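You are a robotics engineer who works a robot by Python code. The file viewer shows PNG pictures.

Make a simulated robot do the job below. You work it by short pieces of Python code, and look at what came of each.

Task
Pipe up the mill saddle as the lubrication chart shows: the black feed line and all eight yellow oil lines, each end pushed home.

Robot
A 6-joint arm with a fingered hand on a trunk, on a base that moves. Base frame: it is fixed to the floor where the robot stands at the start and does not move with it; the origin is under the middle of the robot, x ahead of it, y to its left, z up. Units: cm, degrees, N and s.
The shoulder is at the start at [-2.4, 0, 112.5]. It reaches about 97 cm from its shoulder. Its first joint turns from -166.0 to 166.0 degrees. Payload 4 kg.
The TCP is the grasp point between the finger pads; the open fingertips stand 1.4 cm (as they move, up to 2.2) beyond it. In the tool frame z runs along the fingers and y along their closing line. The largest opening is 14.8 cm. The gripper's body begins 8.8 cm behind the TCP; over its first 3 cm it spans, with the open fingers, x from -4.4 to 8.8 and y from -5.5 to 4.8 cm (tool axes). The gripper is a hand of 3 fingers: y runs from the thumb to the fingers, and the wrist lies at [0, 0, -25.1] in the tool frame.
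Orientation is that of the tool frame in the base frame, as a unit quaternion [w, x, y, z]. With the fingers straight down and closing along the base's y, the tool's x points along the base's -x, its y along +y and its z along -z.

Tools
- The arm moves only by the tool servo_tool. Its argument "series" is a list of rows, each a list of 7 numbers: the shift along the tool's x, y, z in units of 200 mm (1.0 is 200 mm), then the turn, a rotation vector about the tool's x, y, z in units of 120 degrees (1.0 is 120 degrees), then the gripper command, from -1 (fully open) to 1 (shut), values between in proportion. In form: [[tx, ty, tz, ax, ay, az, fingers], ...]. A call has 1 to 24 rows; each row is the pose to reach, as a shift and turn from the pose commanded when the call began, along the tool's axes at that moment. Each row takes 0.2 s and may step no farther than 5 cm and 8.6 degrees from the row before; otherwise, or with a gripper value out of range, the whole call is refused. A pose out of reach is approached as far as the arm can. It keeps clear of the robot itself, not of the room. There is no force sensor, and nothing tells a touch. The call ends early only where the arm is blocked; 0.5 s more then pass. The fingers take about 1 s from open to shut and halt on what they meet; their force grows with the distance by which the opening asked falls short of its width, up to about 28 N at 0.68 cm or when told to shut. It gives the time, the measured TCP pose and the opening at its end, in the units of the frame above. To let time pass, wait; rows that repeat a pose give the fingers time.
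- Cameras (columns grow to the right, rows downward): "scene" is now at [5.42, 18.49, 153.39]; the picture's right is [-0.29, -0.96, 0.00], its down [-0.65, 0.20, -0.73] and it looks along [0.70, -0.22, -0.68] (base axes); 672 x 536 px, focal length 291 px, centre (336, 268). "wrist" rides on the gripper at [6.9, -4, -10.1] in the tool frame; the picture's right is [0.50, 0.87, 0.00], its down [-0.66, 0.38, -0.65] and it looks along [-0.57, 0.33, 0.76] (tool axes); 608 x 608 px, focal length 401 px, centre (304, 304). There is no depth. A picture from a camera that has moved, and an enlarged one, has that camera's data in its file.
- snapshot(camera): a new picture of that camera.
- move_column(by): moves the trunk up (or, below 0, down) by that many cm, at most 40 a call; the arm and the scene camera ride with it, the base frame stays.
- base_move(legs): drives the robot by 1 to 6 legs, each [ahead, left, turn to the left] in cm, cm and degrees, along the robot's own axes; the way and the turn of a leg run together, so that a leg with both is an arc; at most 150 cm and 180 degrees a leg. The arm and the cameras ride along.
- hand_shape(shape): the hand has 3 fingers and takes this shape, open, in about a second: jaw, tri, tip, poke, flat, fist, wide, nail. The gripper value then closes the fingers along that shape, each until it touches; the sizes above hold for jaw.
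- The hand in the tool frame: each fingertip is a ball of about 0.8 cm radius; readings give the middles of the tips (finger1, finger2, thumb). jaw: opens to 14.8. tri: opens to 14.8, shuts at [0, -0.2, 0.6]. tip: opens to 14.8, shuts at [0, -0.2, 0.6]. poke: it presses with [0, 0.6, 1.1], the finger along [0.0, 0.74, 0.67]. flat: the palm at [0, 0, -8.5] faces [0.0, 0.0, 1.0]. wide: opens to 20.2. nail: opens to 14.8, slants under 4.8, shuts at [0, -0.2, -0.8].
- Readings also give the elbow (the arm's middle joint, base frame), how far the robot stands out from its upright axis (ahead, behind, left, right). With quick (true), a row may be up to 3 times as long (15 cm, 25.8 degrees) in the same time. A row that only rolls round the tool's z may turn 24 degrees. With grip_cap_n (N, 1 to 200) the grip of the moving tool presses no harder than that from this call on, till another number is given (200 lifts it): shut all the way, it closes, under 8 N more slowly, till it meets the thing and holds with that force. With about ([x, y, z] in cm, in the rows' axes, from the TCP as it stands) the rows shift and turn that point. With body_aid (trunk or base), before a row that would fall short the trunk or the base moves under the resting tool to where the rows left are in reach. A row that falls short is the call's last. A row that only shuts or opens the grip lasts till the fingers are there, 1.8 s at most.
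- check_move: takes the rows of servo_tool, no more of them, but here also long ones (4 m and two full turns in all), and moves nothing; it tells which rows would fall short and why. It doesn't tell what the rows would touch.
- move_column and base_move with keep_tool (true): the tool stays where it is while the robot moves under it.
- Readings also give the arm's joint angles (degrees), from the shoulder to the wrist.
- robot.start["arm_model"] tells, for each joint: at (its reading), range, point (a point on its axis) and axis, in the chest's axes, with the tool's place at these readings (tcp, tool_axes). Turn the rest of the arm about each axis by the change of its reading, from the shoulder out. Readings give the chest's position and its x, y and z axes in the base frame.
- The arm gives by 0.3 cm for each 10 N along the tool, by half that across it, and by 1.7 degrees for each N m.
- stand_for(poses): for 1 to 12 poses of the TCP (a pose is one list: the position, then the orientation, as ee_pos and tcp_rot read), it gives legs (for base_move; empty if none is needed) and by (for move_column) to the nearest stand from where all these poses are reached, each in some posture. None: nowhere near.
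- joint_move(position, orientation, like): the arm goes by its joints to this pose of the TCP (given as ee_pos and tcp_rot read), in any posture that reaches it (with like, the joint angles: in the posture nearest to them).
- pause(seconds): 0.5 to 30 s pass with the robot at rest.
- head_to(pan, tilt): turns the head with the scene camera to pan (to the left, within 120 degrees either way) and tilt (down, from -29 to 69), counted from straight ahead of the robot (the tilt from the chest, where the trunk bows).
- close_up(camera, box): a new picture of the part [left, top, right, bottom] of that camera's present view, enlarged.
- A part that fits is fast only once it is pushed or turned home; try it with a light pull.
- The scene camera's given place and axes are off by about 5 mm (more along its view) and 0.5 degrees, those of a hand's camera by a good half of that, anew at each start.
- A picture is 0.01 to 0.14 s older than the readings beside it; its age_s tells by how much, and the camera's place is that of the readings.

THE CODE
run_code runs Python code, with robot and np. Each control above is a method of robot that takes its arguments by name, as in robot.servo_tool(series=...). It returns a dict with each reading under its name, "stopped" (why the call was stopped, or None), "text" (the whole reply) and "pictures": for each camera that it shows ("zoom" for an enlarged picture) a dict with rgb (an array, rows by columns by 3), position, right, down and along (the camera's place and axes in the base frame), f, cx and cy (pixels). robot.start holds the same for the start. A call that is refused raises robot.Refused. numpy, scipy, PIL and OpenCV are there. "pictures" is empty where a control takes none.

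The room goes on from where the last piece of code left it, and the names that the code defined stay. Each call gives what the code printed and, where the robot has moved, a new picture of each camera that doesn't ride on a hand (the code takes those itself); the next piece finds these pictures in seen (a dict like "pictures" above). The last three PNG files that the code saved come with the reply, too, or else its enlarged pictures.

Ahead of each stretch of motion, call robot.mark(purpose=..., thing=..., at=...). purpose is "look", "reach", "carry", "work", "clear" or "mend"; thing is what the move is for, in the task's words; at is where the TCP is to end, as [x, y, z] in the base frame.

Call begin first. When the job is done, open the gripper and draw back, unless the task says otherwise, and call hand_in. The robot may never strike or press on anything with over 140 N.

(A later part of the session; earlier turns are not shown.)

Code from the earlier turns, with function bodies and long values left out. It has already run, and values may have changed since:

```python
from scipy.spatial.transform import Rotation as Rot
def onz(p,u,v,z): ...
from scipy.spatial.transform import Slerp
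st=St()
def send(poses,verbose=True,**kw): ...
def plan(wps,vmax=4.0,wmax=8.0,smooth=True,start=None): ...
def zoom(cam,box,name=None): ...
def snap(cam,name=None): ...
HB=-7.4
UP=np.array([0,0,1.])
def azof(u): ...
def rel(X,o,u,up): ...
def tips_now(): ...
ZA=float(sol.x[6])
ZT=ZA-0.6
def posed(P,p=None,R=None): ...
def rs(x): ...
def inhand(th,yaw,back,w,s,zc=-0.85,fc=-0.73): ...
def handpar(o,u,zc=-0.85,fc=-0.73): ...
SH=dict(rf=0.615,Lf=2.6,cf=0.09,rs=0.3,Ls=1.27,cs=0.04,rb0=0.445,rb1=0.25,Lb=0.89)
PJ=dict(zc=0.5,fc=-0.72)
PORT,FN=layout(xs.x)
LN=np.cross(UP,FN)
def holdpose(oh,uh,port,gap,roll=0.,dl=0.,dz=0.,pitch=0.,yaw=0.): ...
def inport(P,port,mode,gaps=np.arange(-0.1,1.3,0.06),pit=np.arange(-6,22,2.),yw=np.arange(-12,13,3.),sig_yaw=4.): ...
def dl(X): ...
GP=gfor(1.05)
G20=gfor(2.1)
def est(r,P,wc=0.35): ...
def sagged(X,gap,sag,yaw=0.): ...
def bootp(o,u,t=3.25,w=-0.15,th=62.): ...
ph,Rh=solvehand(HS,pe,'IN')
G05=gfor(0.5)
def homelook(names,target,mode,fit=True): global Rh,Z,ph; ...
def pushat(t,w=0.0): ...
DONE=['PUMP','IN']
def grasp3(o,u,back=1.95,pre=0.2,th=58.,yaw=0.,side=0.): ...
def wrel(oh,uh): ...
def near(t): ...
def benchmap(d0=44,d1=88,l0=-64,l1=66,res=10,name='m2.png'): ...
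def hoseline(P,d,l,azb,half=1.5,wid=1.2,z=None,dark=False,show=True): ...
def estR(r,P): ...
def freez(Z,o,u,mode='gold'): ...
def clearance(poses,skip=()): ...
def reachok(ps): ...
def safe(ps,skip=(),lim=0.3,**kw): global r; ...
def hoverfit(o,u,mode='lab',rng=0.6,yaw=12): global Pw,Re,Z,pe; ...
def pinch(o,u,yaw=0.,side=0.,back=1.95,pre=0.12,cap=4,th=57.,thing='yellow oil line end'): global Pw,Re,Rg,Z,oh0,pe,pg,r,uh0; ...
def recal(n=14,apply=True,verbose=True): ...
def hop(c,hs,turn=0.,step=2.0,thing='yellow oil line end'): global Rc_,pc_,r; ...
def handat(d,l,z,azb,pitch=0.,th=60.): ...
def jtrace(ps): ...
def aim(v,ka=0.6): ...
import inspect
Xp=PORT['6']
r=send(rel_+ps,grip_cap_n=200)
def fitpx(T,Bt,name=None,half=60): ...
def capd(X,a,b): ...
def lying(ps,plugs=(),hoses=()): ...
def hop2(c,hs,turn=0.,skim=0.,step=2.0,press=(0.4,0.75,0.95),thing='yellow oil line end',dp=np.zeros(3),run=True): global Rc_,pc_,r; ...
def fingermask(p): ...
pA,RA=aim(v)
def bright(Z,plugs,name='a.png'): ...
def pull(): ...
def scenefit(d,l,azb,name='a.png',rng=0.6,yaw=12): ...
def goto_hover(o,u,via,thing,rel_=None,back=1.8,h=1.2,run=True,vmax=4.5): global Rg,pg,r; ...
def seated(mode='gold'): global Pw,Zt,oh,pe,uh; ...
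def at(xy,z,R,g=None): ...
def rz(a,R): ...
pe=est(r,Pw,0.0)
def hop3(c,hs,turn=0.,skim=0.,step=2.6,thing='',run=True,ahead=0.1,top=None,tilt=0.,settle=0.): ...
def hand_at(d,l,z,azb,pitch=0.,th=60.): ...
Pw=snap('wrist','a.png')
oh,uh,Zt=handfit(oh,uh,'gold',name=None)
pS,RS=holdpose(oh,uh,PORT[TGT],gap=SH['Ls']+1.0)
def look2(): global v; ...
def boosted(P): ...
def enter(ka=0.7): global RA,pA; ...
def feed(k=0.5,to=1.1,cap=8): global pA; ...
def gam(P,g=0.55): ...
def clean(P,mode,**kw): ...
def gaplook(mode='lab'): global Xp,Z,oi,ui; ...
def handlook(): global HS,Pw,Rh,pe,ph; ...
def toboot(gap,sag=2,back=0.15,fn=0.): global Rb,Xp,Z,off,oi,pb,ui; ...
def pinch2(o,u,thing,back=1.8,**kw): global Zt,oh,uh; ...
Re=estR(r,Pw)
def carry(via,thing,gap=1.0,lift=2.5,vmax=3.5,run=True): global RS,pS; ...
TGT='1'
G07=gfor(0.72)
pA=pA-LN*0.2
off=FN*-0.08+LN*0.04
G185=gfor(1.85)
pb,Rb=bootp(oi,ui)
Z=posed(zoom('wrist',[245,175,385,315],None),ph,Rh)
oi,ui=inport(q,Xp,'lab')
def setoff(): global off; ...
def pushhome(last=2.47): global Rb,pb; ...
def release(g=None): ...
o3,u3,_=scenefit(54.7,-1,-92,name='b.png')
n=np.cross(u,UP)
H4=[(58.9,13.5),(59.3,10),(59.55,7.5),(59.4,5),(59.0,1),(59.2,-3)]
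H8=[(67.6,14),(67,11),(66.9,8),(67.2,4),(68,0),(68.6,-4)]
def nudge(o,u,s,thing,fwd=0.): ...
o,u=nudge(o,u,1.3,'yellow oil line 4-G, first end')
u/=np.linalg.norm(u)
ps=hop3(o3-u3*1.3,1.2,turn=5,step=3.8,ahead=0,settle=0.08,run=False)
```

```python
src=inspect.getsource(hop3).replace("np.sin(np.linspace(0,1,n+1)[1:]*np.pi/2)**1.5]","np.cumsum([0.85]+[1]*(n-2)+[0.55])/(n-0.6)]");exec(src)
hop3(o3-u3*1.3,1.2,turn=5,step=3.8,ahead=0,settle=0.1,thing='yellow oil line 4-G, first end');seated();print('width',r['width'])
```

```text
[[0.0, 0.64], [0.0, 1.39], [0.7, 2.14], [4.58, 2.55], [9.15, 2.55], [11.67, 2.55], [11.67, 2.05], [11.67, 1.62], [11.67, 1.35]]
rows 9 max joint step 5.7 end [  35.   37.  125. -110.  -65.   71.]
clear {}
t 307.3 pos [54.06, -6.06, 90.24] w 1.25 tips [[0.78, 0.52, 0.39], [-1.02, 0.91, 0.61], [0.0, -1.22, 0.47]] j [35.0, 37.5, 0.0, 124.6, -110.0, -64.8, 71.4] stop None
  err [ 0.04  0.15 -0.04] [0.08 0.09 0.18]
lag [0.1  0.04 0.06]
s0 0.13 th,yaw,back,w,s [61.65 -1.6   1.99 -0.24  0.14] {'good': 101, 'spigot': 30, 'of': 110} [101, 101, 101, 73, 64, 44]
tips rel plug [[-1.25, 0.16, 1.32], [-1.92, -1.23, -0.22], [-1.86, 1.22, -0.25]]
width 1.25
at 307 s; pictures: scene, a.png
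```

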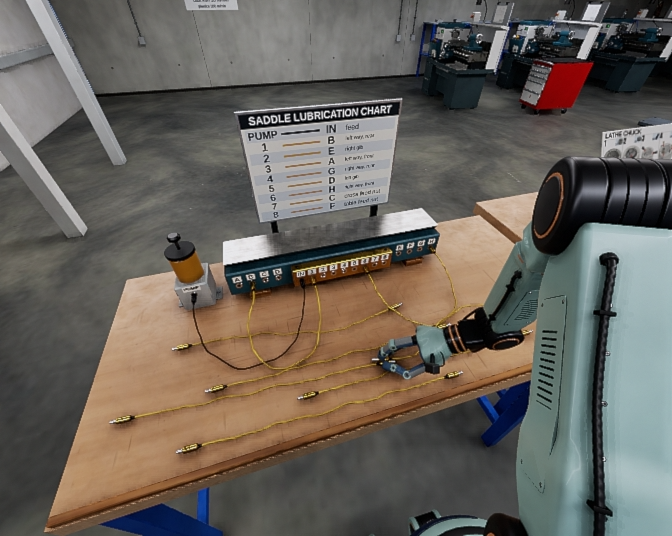

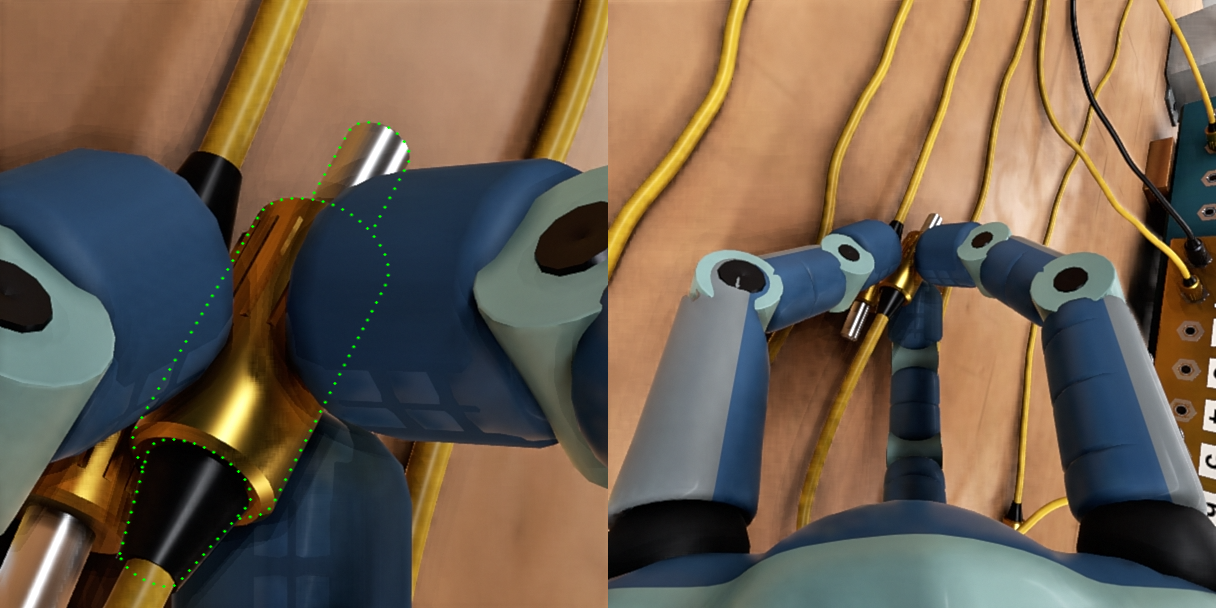

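```python
def carry(via,thing,gap=1.0,lift=2.5,vmax=3.5,run=True,press=0.,thadd=4.):
    global pS,RS
    hp=handpar(oh,uh,**PJ);hp[0]=min(max(hp[0],hp[0]+thadd),max(hp[0],69));o_,u_=inhand(*hp,**PJ)
    pS,RS=holdpose(o_,u_,PORT[TGT],gap=SH['Ls']+gap)
    wps=[(st.p+UP*lift,st.R,GP)]+via+[(pS-FN*3.5+UP*1.0,RS,GP),(pS,RS,GP)]
    ps=([(st.p-UP*press,st.R,GP)] if press else [])+plan(wps,vmax=vmax,wmax=7);Q,mx,em=jtrace(ps);print(Q.round(0)[::3].tolist(),round(mx,1))
    if not run: clearance(ps);return ps
    robot.mark(purpose='carry',thing=thing,at=pS.tolist());safe(ps,grip_cap_n=5,lim=0.0);look2()
TGT='4'
carry([handat(54.5,0,103,66,6),handat(60,2,109,45,8),handat(70,3,102,15,3)],'yellow oil line 4-G, end to port 4',press=0.15)
benchmap()
```

```text
[[35.0, 38.0, 125.0, -110.0, -65.0, 71.0], [37.0, 31.0, 126.0, -112.0, -69.0, 76.0], [40.0, 20.0, 129.0, -109.0, -78.0, 84.0], [34.0, 9.0, 136.0, -87.0, -68.0, 90.0], [19.0, 13.0, 139.0, -53.0, -51.0, 81.0], [5.0, 26.0, 134.0, -10.0, -52.0, 63.0], [1.0, 35.0, 124.0, 1.0, -52.0, 60.0]] 14.9
rows 18 max joint step 14.9 end [  1.  35. 124.   1. -52.  60.]
clear {'manifold': (2.56, 17, 0)}
t 311.6 pos [77.84, -7.59, 94.5] w 1.1 tips [[0.81, 0.49, 0.37], [-1.18, 0.86, 0.64], [0.0, -1.22, 0.47]] j [1.2, 34.9, 0.0, 124.0, 0.7, -52.2, 59.9] stop None
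  err [ 0.08 -0.03  0.06] [-0.01 -0.05  0.1 ]
[('2', np.float64(1.01)), ('3', np.float64(1.01)), ('4', np.float64(1.01)), ('7', np.float64(1.02)), ('8', np.float64(1.02))]
dp [0.   0.08 0.04] dr [ 0.02 -0.01  0.15] res [-0.0, -0.1, 0.1, -0.2, -0.2, 0.4, 0.0, 0.0, 0.1, -0.2]
s0 0.11 th,yaw,back,w,s [67.83 -2.77  1.95 -0.37  0.1 ] {'good': 86, 'spigot': 25, 'of': 102} [86, 79, 61, 61, 57, 26]
tip: depth -1.01 left 0.21 up 0.14 yaw 1.3 pitch -2.2
lag [0.01 0.1  0.12] width 1.1
at 312 s; pictures: scene, a.png, m2.png
```

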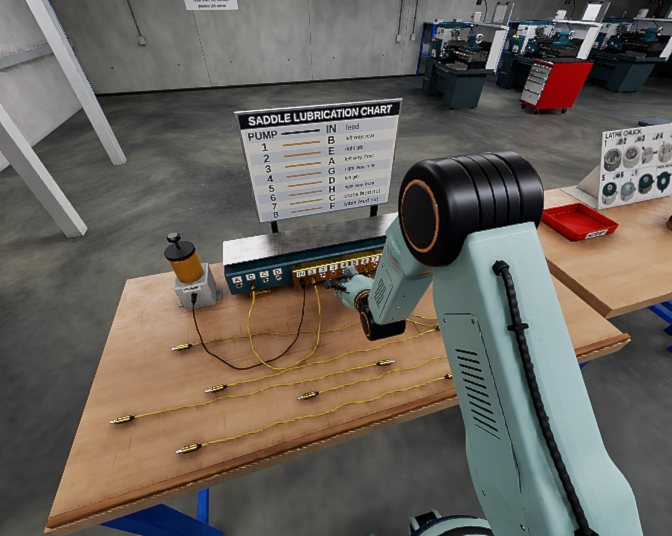

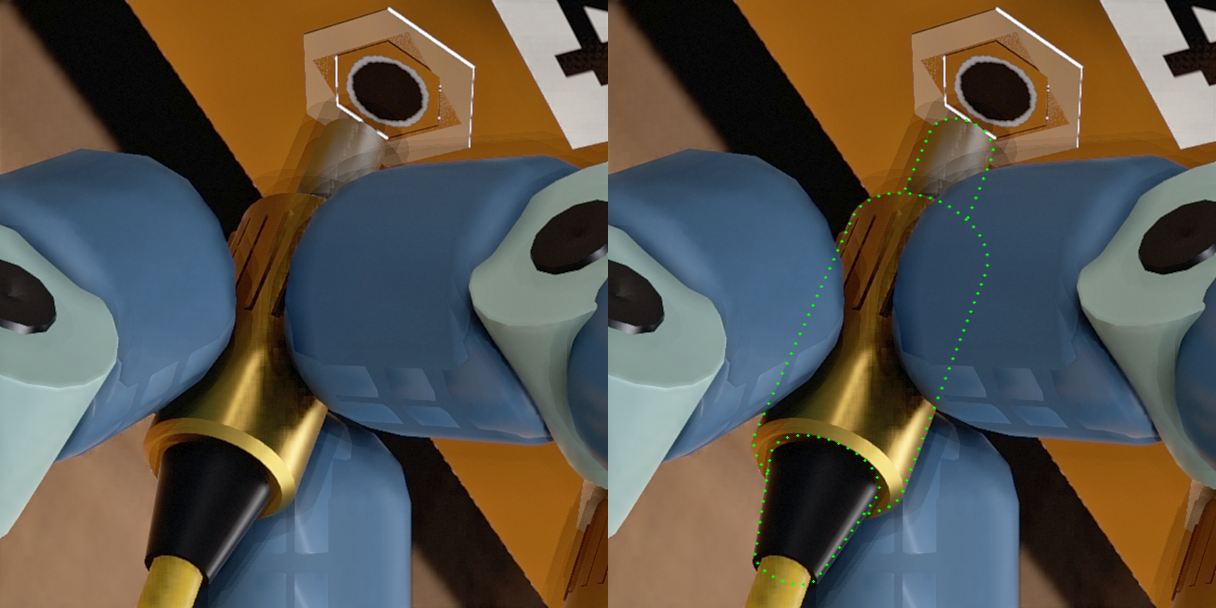

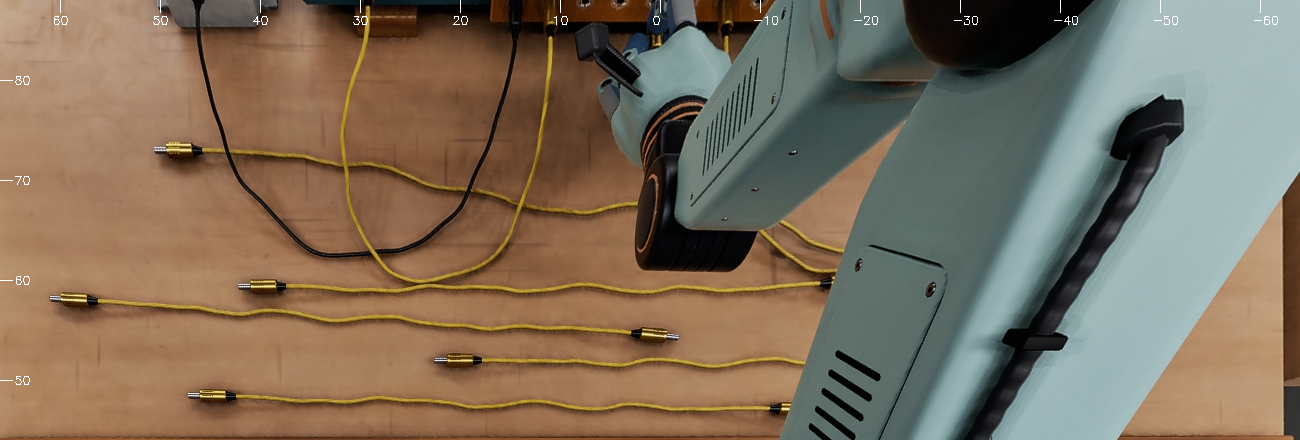

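```python
enter(ka=0.9);print(np.round(rel(ph+Rh.apply(tips_now()),PORT[TGT],FN,UP),2).tolist())
```

```text
rows 3 max joint step 3.0 end [  1.  37. 122.   2. -54.  60.]
clear {'manifold': (1.3, 2, 0)}
t 312.6 pos [79.0, -7.9, 94.29] w 1.09 tips [[0.81, 0.49, 0.37], [-1.18, 0.86, 0.64], [-0.02, -1.33, 0.58]] j [0.7, 36.9, 0.0, 121.8, 2.8, -53.8, 59.4] stop None
  err [-0.02 -0.04  0.1 ] [0.07 0.29 0.01]
[('2', np.float64(1.02)), ('3', np.float64(1.02)), ('7', np.float64(1.03)), ('8', np.float64(1.03))]
dp [-0.05  0.01 -0.02] dr [0.01 0.   0.02] res [-0.1, 0.0, 0.1, -0.1, 0.0, 0.2, -0.0, -0.1]
s0 0.09 th,yaw,back,w,s [68.06 -3.43  1.89 -0.44  0.07] {'good': 91, 'spigot': 24, 'of': 101} [91, 87, 81, 79, 78, 68]
tip: depth 0.15 left -0.00 up 0.00 yaw 0.7 pitch -0.5
lag [-0.07  0.04  0.07] width 1.09
[[-2.41, 0.01, 1.26], [-2.95, -1.27, -0.34], [-2.86, 1.16, -0.44]]
at 313 s; pictures: scene, a.png
```

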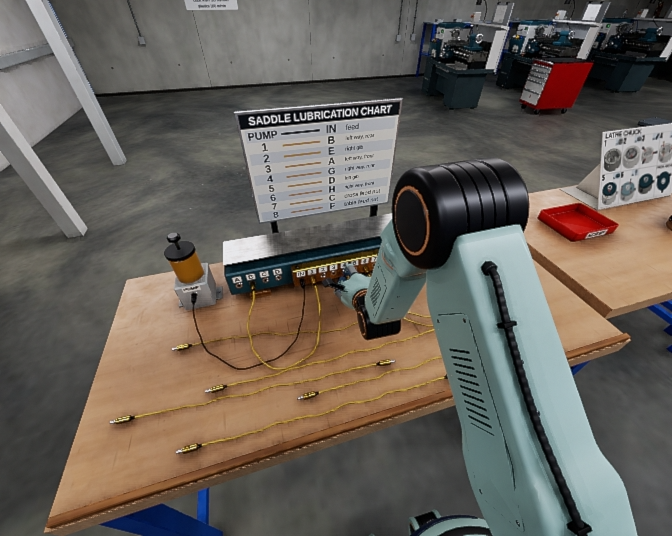

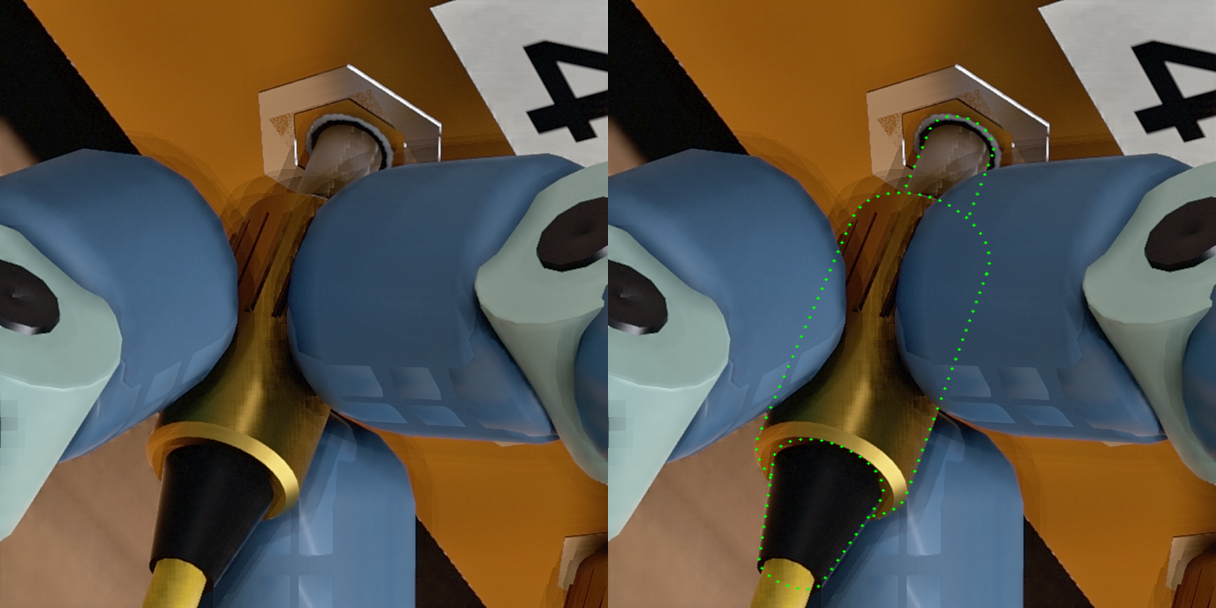

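```python
safe([(pA+FN*0.65,RA,GP),(pA+FN*1.0,RA,GP)],lim=-0.5,grip_cap_n=8);handlook();gaplook()
```

```text
rows 2 max joint step 0.7 end [  1.  38. 120.   2. -53.  60.]
clear {'manifold': (0.6, 1, 0), 'plug6': (2.89, 1, 17)}
t 313.3 pos [79.68, -8.03, 94.15] w 1.14 tips [[0.82, 0.46, 0.44], [-1.18, 0.86, 0.64], [-0.02, -1.33, 0.58]] j [0.8, 37.5, 0.0, 120.5, 2.7, -53.0, 59.4] stop None
  err [-0.03 -0.08 -0.04] [-0.02  0.27 -0.05]
dp [-0.05  0.07  0.01] dr [-0.   -0.    0.02] res [-0.1, 0.0, 0.1, -0.1, -0.0, 0.2, 0.0, -0.1]
['2', '3', '7', '8'] lag [-0.1  -0.01 -0.  ] width 1.14
gap 1.00 sag 3.0 yaw 2.4 {'n': 179, 'good': 36, 'rms': 0.0051558257147184825} 0.233
tips [[-0.77, 0.01, 1.17], [-1.34, -1.24, -0.3], [-1.16, 1.19, -0.41]]
at 313 s; pictures: scene, a.png
```

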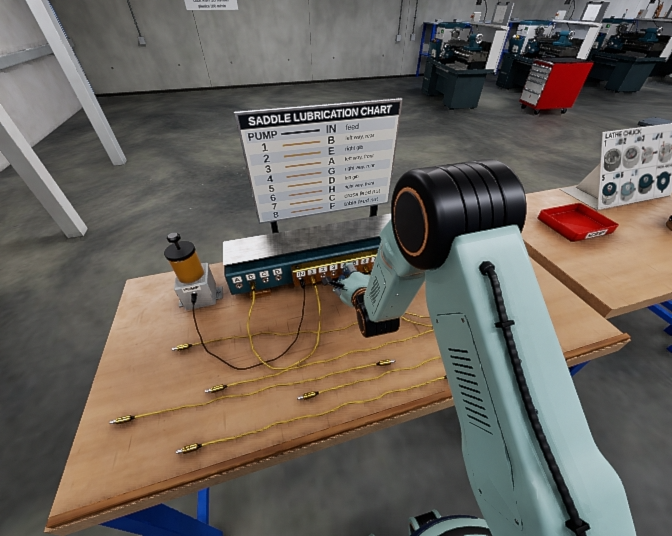

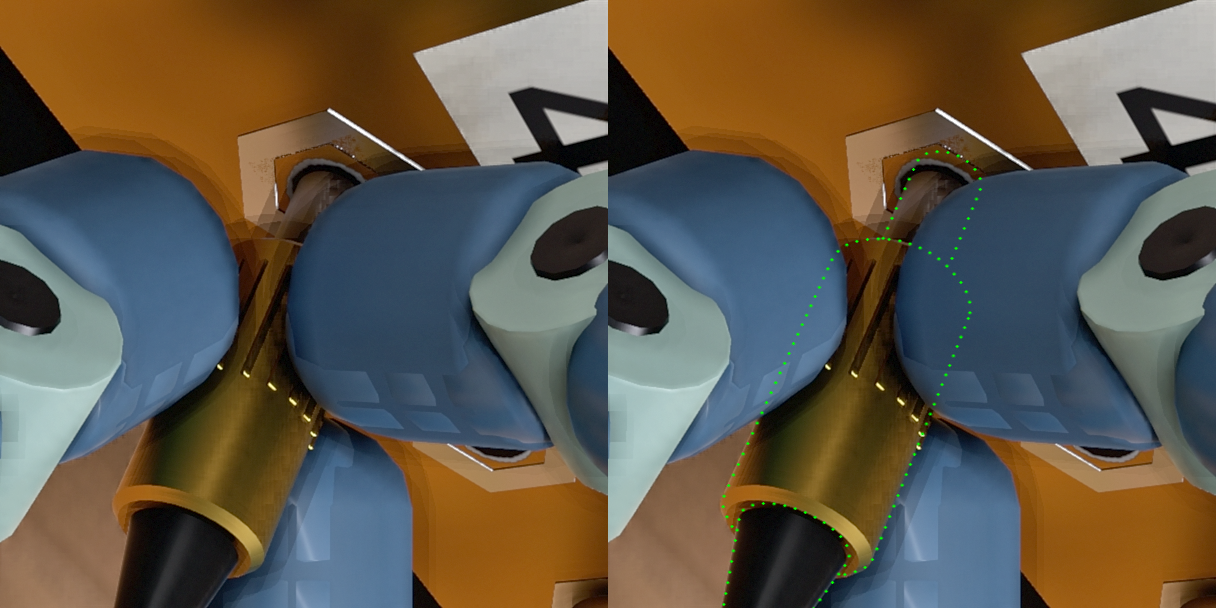

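```python
safe([(pA+FN*1.0+UP*0.06,RA,G07),(pA+FN*1.3+UP*0.06,RA,G07),(pA+FN*1.6+UP*0.06,RA,G07)],lim=-0.5,grip_cap_n=9);handlook();gaplook()
```

```text
rows 3 max joint step 0.6 end [  1.  38. 119.   2. -52.  59.]
clear {'manifold': (0.07, 2, 0), 'plug6': (2.68, 2, 18), 'saddle': (2.81, 2, 0)}
t 314.4 pos [80.0, -8.16, 94.24] w 1.23 tips [[0.61, 0.36, 0.17], [-0.85, 0.82, 0.52], [0.08, -1.11, 0.48]] j [0.8, 37.4, 0.0, 119.7, 2.7, -52.1, 59.3] stop None
  err [-0.31 -0.13 -0.01] [-0.02  0.27 -0.05]
dp [-0.05  0.14  0.03] dr [-0.01 -0.    0.02] res [-0.1, -0.0, 0.1, -0.1, -0.0, 0.2, 0.0, -0.1]
['2', '3', '7', '8'] lag [-0.29 -0.02  0.16] width 1.23
gap 0.97 sag -0.6 yaw 1.8 {'n': 178, 'good': 33, 'rms': 0.005162179784195777} 0.235
tips [[-0.64, -0.07, 1.12], [-0.92, -1.2, 0.02], [-0.83, 1.01, -0.18]]
at 314 s; pictures: scene, a.png
```

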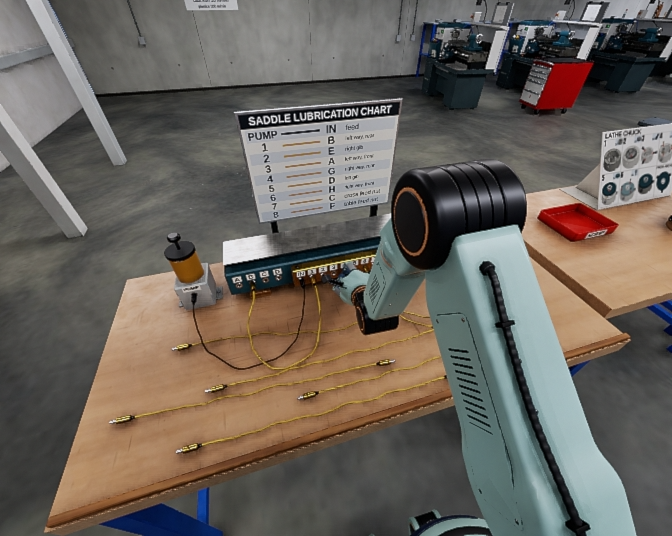

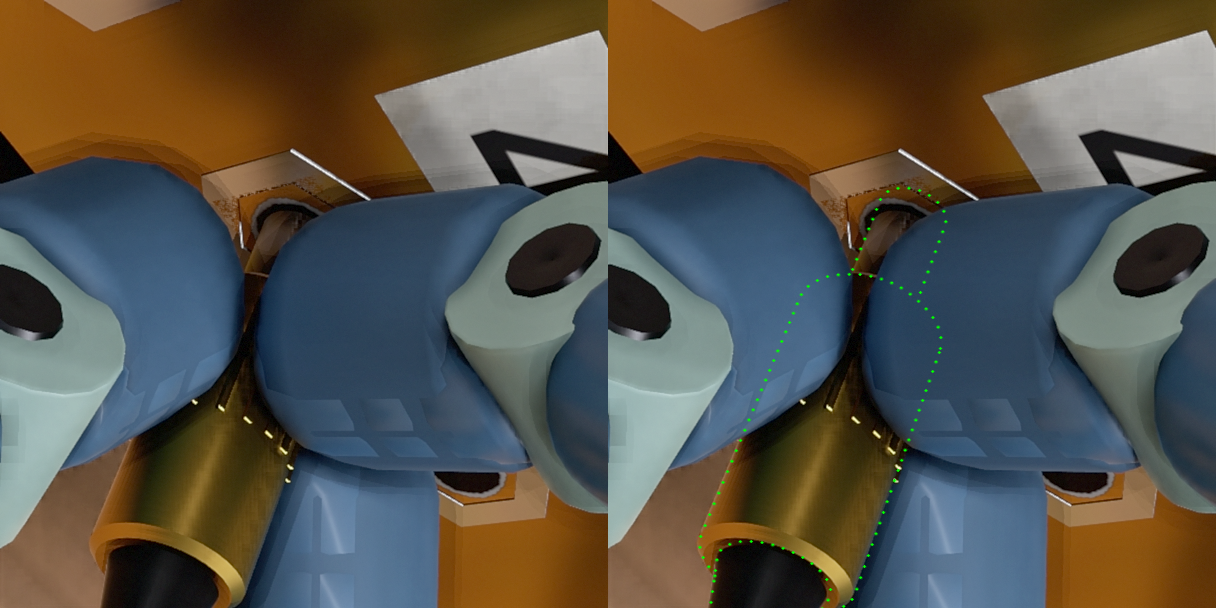

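```python
def toboot(gap,sag=4,back=0.15,fn=-0.05,yaw=0.,up=0.):
    global Xp,oi,ui,pb,Rb,off,Z
    Xp=PORT[TGT];lag=(ph-st.p)@np.c_[FN,LN,UP];off=LN*np.clip(lag[1],-0.12,0.12)*0.6+FN*fn
    oi,ui=sagged(Xp,gap,sag,yaw);pb,Rb=bootp(oi,ui);p0,R0=st.p.copy(),st.R
    robot.mark(purpose='reach',thing='boot of the yellow oil line end in port '+TGT,at=pb.tolist())
    mid=Slerp([0,1],Rot.concatenate([R0,Rb]))(0.5)
    safe([(p0-FN*back+UP*up,R0,G185),(pb*0.45+p0*0.55+UP*0.12,mid,G185),(pb,Rb,G185)],grip_cap_n=200,lim=-0.7)
    handlook();Z=posed(zoom('wrist',[245,175,385,315],None),ph,Rh);q=gam(Z);q['keepfm']=True;oi,ui=inport(q,Xp,'lab');bright(Z,[(oi,ui)]);setoff()
toboot(1.0,4.5,back=0.22,up=0.1)
```

```text
rows 3 max joint step 3.3 end [  2.  34. 123.  -3. -46.  61.]
clear {'manifold': (0.07, 0, 0), 'saddle': (2.82, 0, 0), 'plug6': (2.54, 0, 17)}
t 315.5 pos [77.73, -7.66, 94.04] w 1.72 tips [[0.84, 0.46, 0.29], [-1.24, 1.07, 0.59], [-0.05, -1.49, 0.52]] j [2.2, 34.1, 0.0, 123.1, -2.2, -47.2, 61.1] stop None
  err [0.01 0.03 0.01] [ 0.06 -0.44 -0.31]
dp [-0.04  0.03 -0.04] dr [ 0.04  0.01 -0.12] res [-0.0, 0.1, 0.0, -0.2, -0.1, 0.1]
['2', '3', '7'] lag [-0.02  0.08 -0.01] width 1.72
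gap 0.93 sag 4.3 yaw 3.2 {'n': 178, 'good': 74, 'rms': 0.005987226077210467} 0.335
at 315 s; pictures: scene, a.png
```

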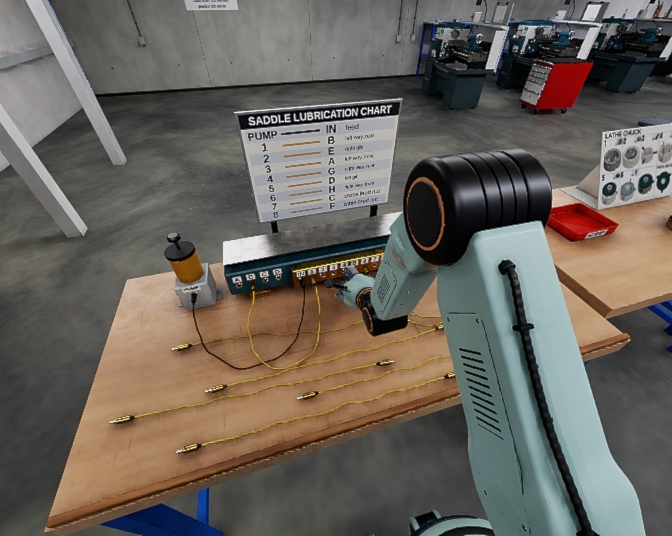

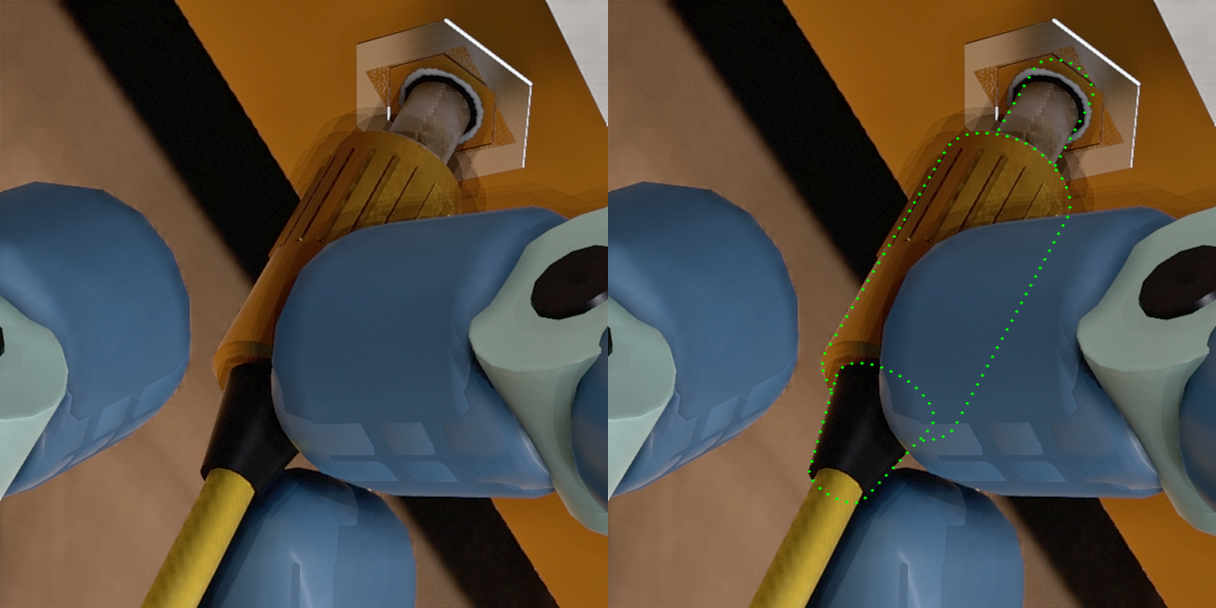

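```python
pushhome()
```

```text
rows 8 max joint step 1.0 end [  2.  34. 120.  -3. -44.  61.]
clear {'manifold': (0.93, 7, 0), 'plug6': (2.95, 7, 17)}
t 317.5 pos [78.78, -7.98, 94.43] w 0.85 tips [[0.8, 0.49, 0.45], [-0.77, 0.29, 0.38], [-0.08, -0.86, 0.36]] j [2.3, 34.2, 0.0, 120.6, -2.5, -44.4, 61.3] stop None
  err [-0.65 -0.02 -0.03] [ 0.17  0.01 -0.2 ]
dp [-0.12  0.11 -0.01] dr [ 0.08 -0.   -0.19] res [0.0, -0.2, 0.2, 0.1, -0.9, 0.2, 0.7, -0.1]
['2', '3', '7', '8'] lag [-0.69 -0.01 -0.03] tips [[-2.62, -0.09, 1.25], [-3.25, -0.68, -0.05], [-3.22, 0.74, 0.05]]
at 317 s; pictures: scene, a.png
```

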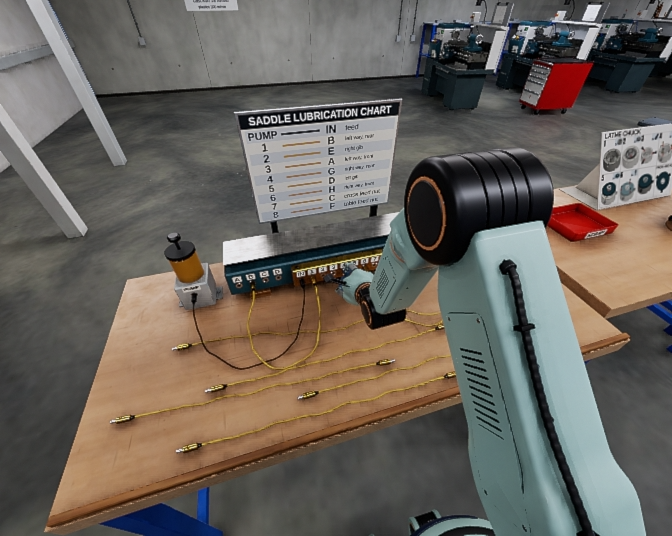

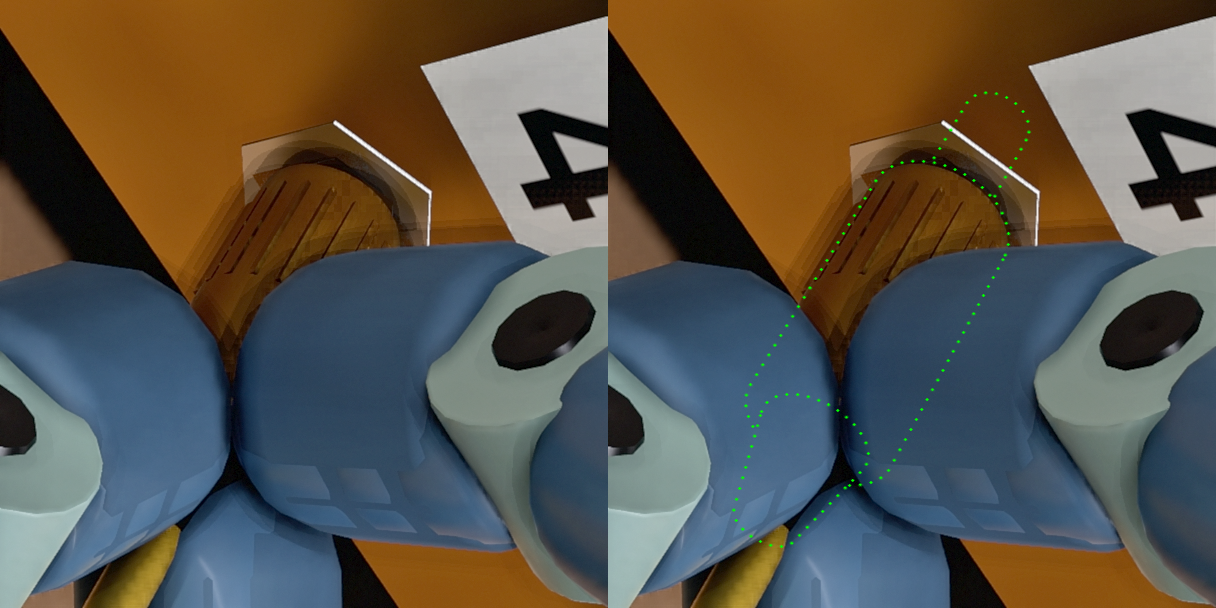

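```python
safe([(pushat(2.28,-0.06),Rb,G05)],lim=-0.5);homelook(near(TGT),TGT,'gold');bright(Z,[(Xp,FN)])
```

```text
rows 1 max joint step 1.5 end [  2.  35. 119.  -3. -43.  61.]
clear {'manifold': (0.74, 0, 0), 'plug6': (2.86, 0, 17)}
t 317.8 pos [78.8, -8.0, 94.45] w 0.86 tips [[0.81, 0.43, 0.49], [-0.77, 0.14, 0.35], [-0.08, -0.86, 0.36]] j [2.4, 34.3, 0.0, 120.4, -2.6, -44.2, 61.4] stop None
  err [-0.82 -0.02 -0.01] [ 0.06  0.09 -0.27]
dp [-0.04  0.12 -0.04] dr [ 0.12 -0.   -0.13] res [-0.0, -0.0, 0.1, -0.1, -0.4, 0.1, 0.2, -0.0]
['2', '3', '7', '8'] lag [-0.77 -0.03 -0.05] tips [[-2.51, 0.0, 1.14], [-3.22, -0.69, -0.16], [-3.1, 0.74, 0.04]]
at 318 s; pictures: scene, a.png
```

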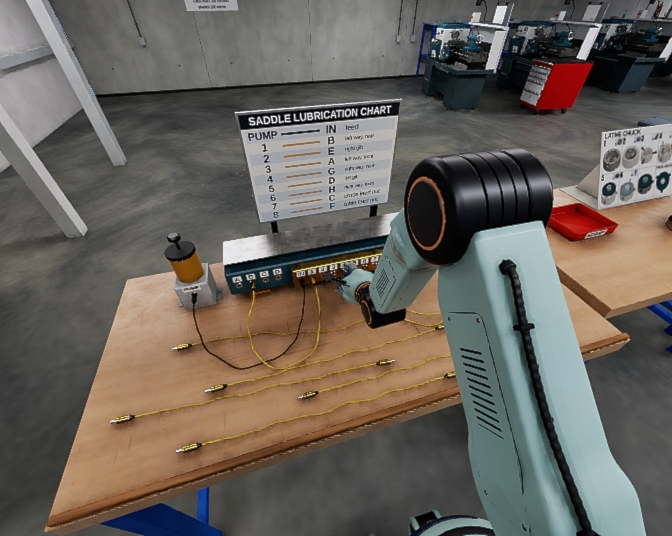

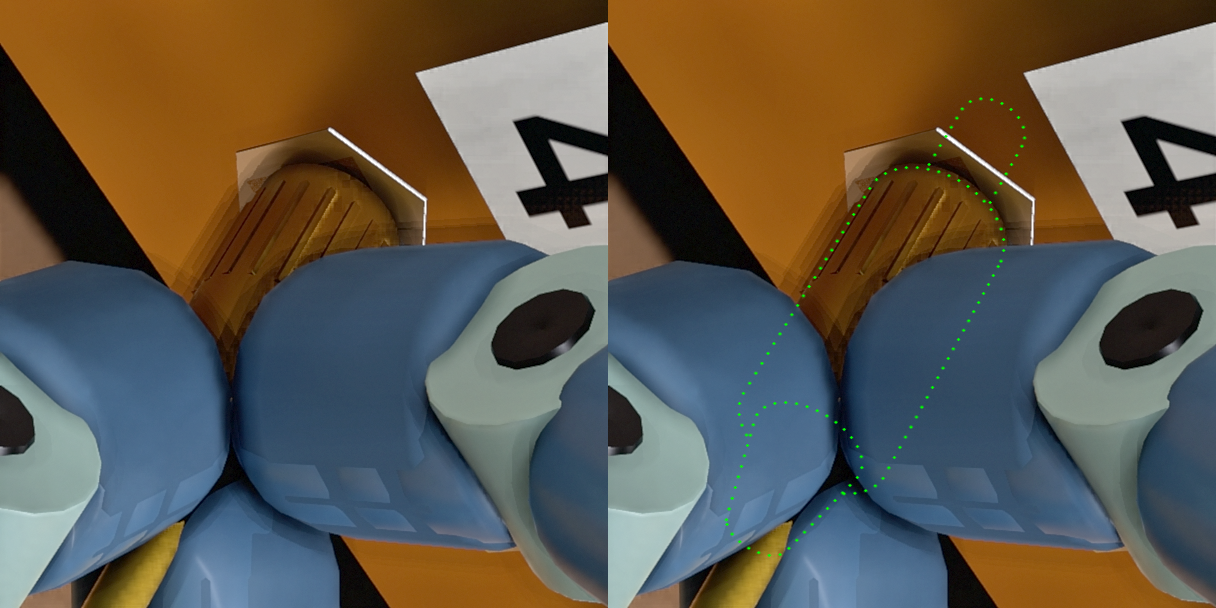

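```python
pull();DONE.append('4');benchmap()
```

```text
rows 3 max joint step 0.7 end [  2.  34. 122.  -3. -45.  61.]
clear {'manifold': (1.51, 0, 0)}
t 318.9 pos [78.49, -7.86, 94.43] w 0.64 tips [[0.81, 0.43, 0.49], [-0.74, 0.38, 0.43], [-0.04, -0.9, 0.46]] j [2.4, 33.9, 0.0, 121.9, -2.5, -45.9, 61.3] stop None
  err [ 0.23 -0.05 -0.09] [ 0.   -0.42 -0.21]
dp [-0.03  0.09  0.07] dr [ 0.12 -0.03 -0.12] res [-0.1, -0.0, 0.2, -0.1, -0.1, 0.1]
['2', '3', '7'] lag [ 0.2  -0.02 -0.01] tips [[-2.95, 0.04, 1.27], [-3.56, -0.74, 0.17], [-3.43, 0.69, 0.07]]
at 319 s; pictures: scene, a.png, m2.png
```

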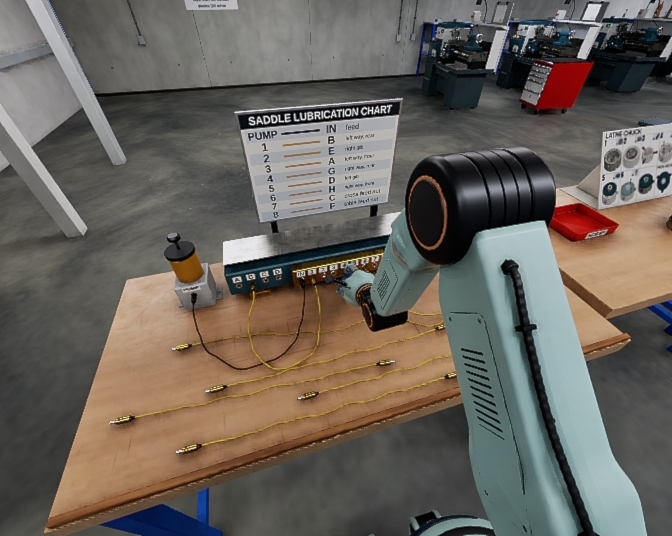

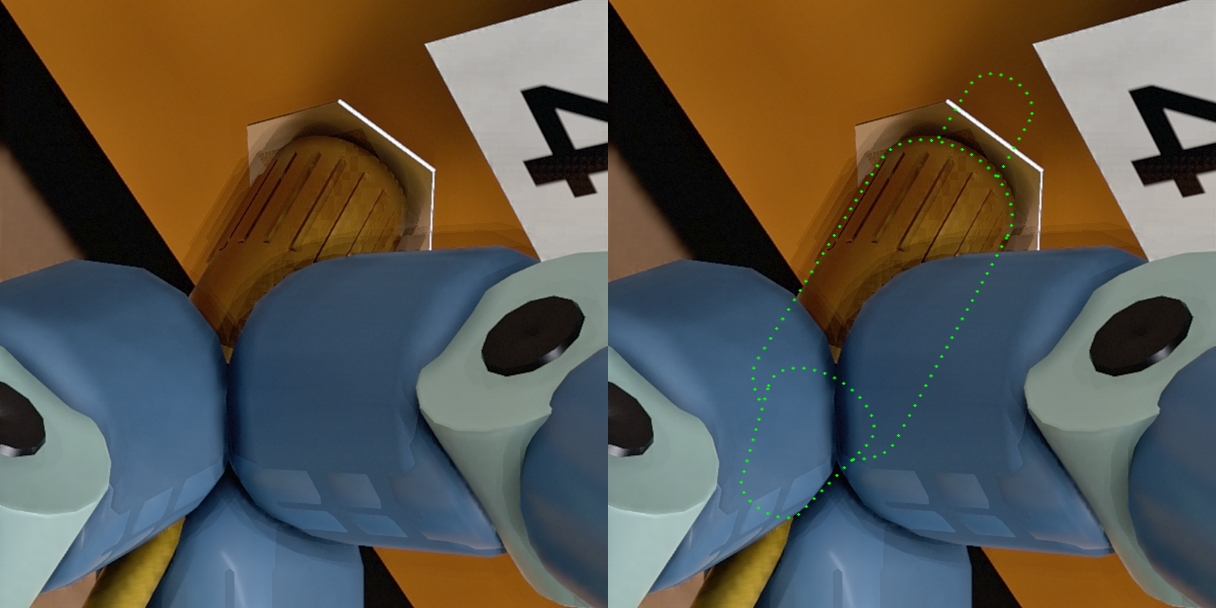

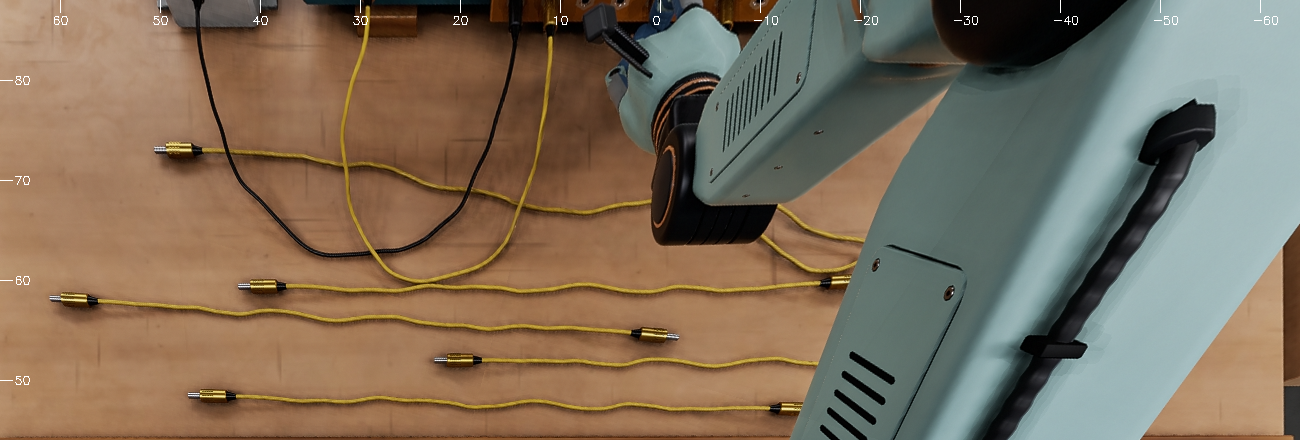

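```python
def goto_pre(via,thing,rel_,vmax=4.5):
    global r,Pw,pe,Re
    ps=plan([(w[0],w[1],G20) for w in via],start=rel_[-1] if rel_ else None,vmax=vmax);al=(rel_ or [])+ps
    Q,mx,em=jtrace(al);print(Q.round(0)[::3].tolist(),round(mx,1));assert reachok(al) and clearance(al[2:])>0.2
    robot.mark(purpose='reach',thing=thing,at=via[-1][0].tolist());r=send(al,grip_cap_n=200)
    Pw=snap('wrist','a.png');pe=est(r,Pw);Re=estR(r,Pw)
goto_pre([handat(73,-8,101,-15),handat(65,-26,101,-62),handat(60.5,-40.5,95,-95,0,57)],'other end of yellow oil line 4-G',release());benchmap()
```

```text
[[2.0, 34.0, 122.0, -2.0, -46.0, 61.0], [3.0, 29.0, 125.0, -3.0, -44.0, 61.0], [9.0, 20.0, 130.0, 6.0, -38.0, 59.0], [11.0, 18.0, 131.0, 33.0, -38.0, 47.0], [15.0, 21.0, 125.0, 60.0, -42.0, 35.0], [21.0, 31.0, 112.0, 82.0, -45.0, 25.0], [27.0, 39.0, 99.0, 97.0, -49.0, 17.0]] 10.0
rows 18 max joint step 10.0 end [ 27.  39.  99.  97. -49.  17.]
clear {'plug4': (2.18, 0, 24)}
t 323.3 pos [54.47, -47.84, 96.09] w 2.18 tips [[1.61, 0.99, 0.64], [-1.54, 0.92, 0.52], [0.01, -1.89, 0.65]] j [26.9, 38.8, 0.0, 100.1, 96.3, -48.9, 17.5] stop None
  err [-0.32  0.07  0.2 ] [-0.09  0.04  0.09]
at 323 s; pictures: scene, a.png, m2.png
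```

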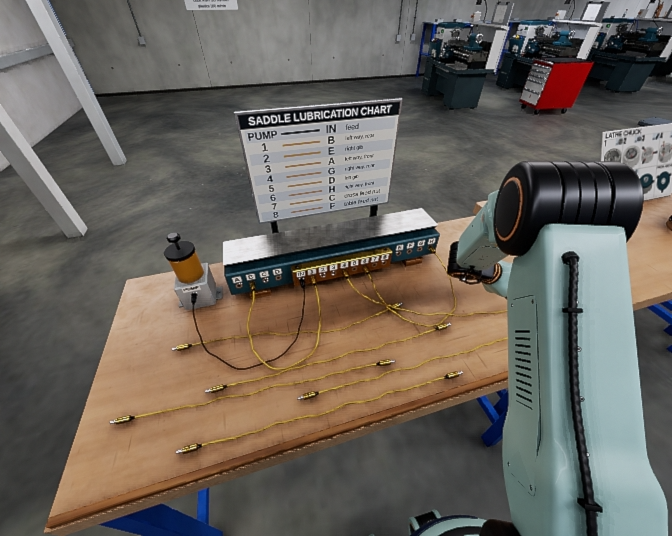

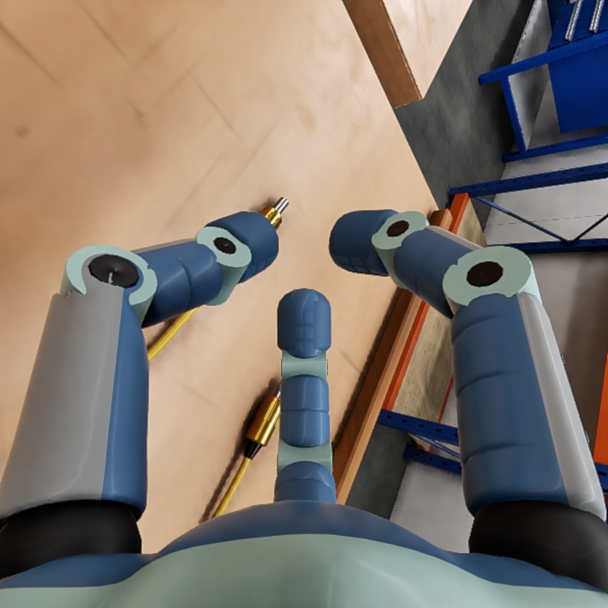

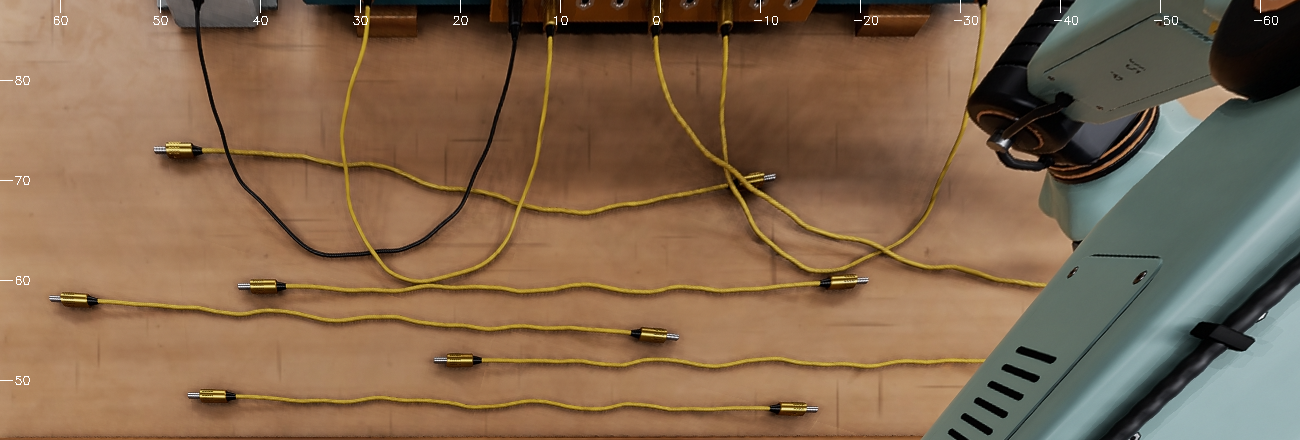

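```python
Pp=posed(Pw,pe,Re);a=onz(Pp,284,201,ZA);b=onz(Pp,186,317,ZT+0.3);u=a-b;u[2]=0;u/=np.linalg.norm(u);o=a-u*1.27;print(dl(o),azof(u)-HB)
o2r,u2r,im=fitpx((279,391),(249,457),name='b.png',half=55)
pg,Rg=grasp3(o,u,back=1.8,th=57,pre=0.12)
safe(plan([(pg+UP*3-u*0.4,Rg,G20),(pg+UP*1.2,Rg,G20)]));o,u=hoverfit(o,u)
```

```text
[ 58.36 -46.51  88.64] -96.36945962963469
len 3.8435326784480415
good [58, 51, 47, 47, 45, 45, 44, 42, 41] score 0.364
[ 52.47 -38.37  88.64] az bench -88.6
rows 4 max joint step 2.7 end [ 31.  46.  97.  91. -47.  22.]
clear {}
t 324.5 pos [52.27, -51.86, 90.99] w 2.18 tips [[1.61, 0.99, 0.64], [-1.54, 0.92, 0.52], [0.01, -1.89, 0.65]] j [31.2, 46.1, 0.0, 96.5, 90.8, -46.7, 22.3] stop None
  err [-0.06 -0.04  0.16] [-0.14  0.04  0.05]
est-cmd [-0.03 -0.02  0.09]
good [79, 57, 56, 50, 49, 45, 39, 37, 36] score 0.362
[ 58.26 -46.56  88.64] -104.0 moved [[ 0.06 -0.1  -0.  ]]
free z [ 58.26 -46.48  88.64] pitch -2.0 109
at 324 s; pictures: scene, b.png, a.png
```

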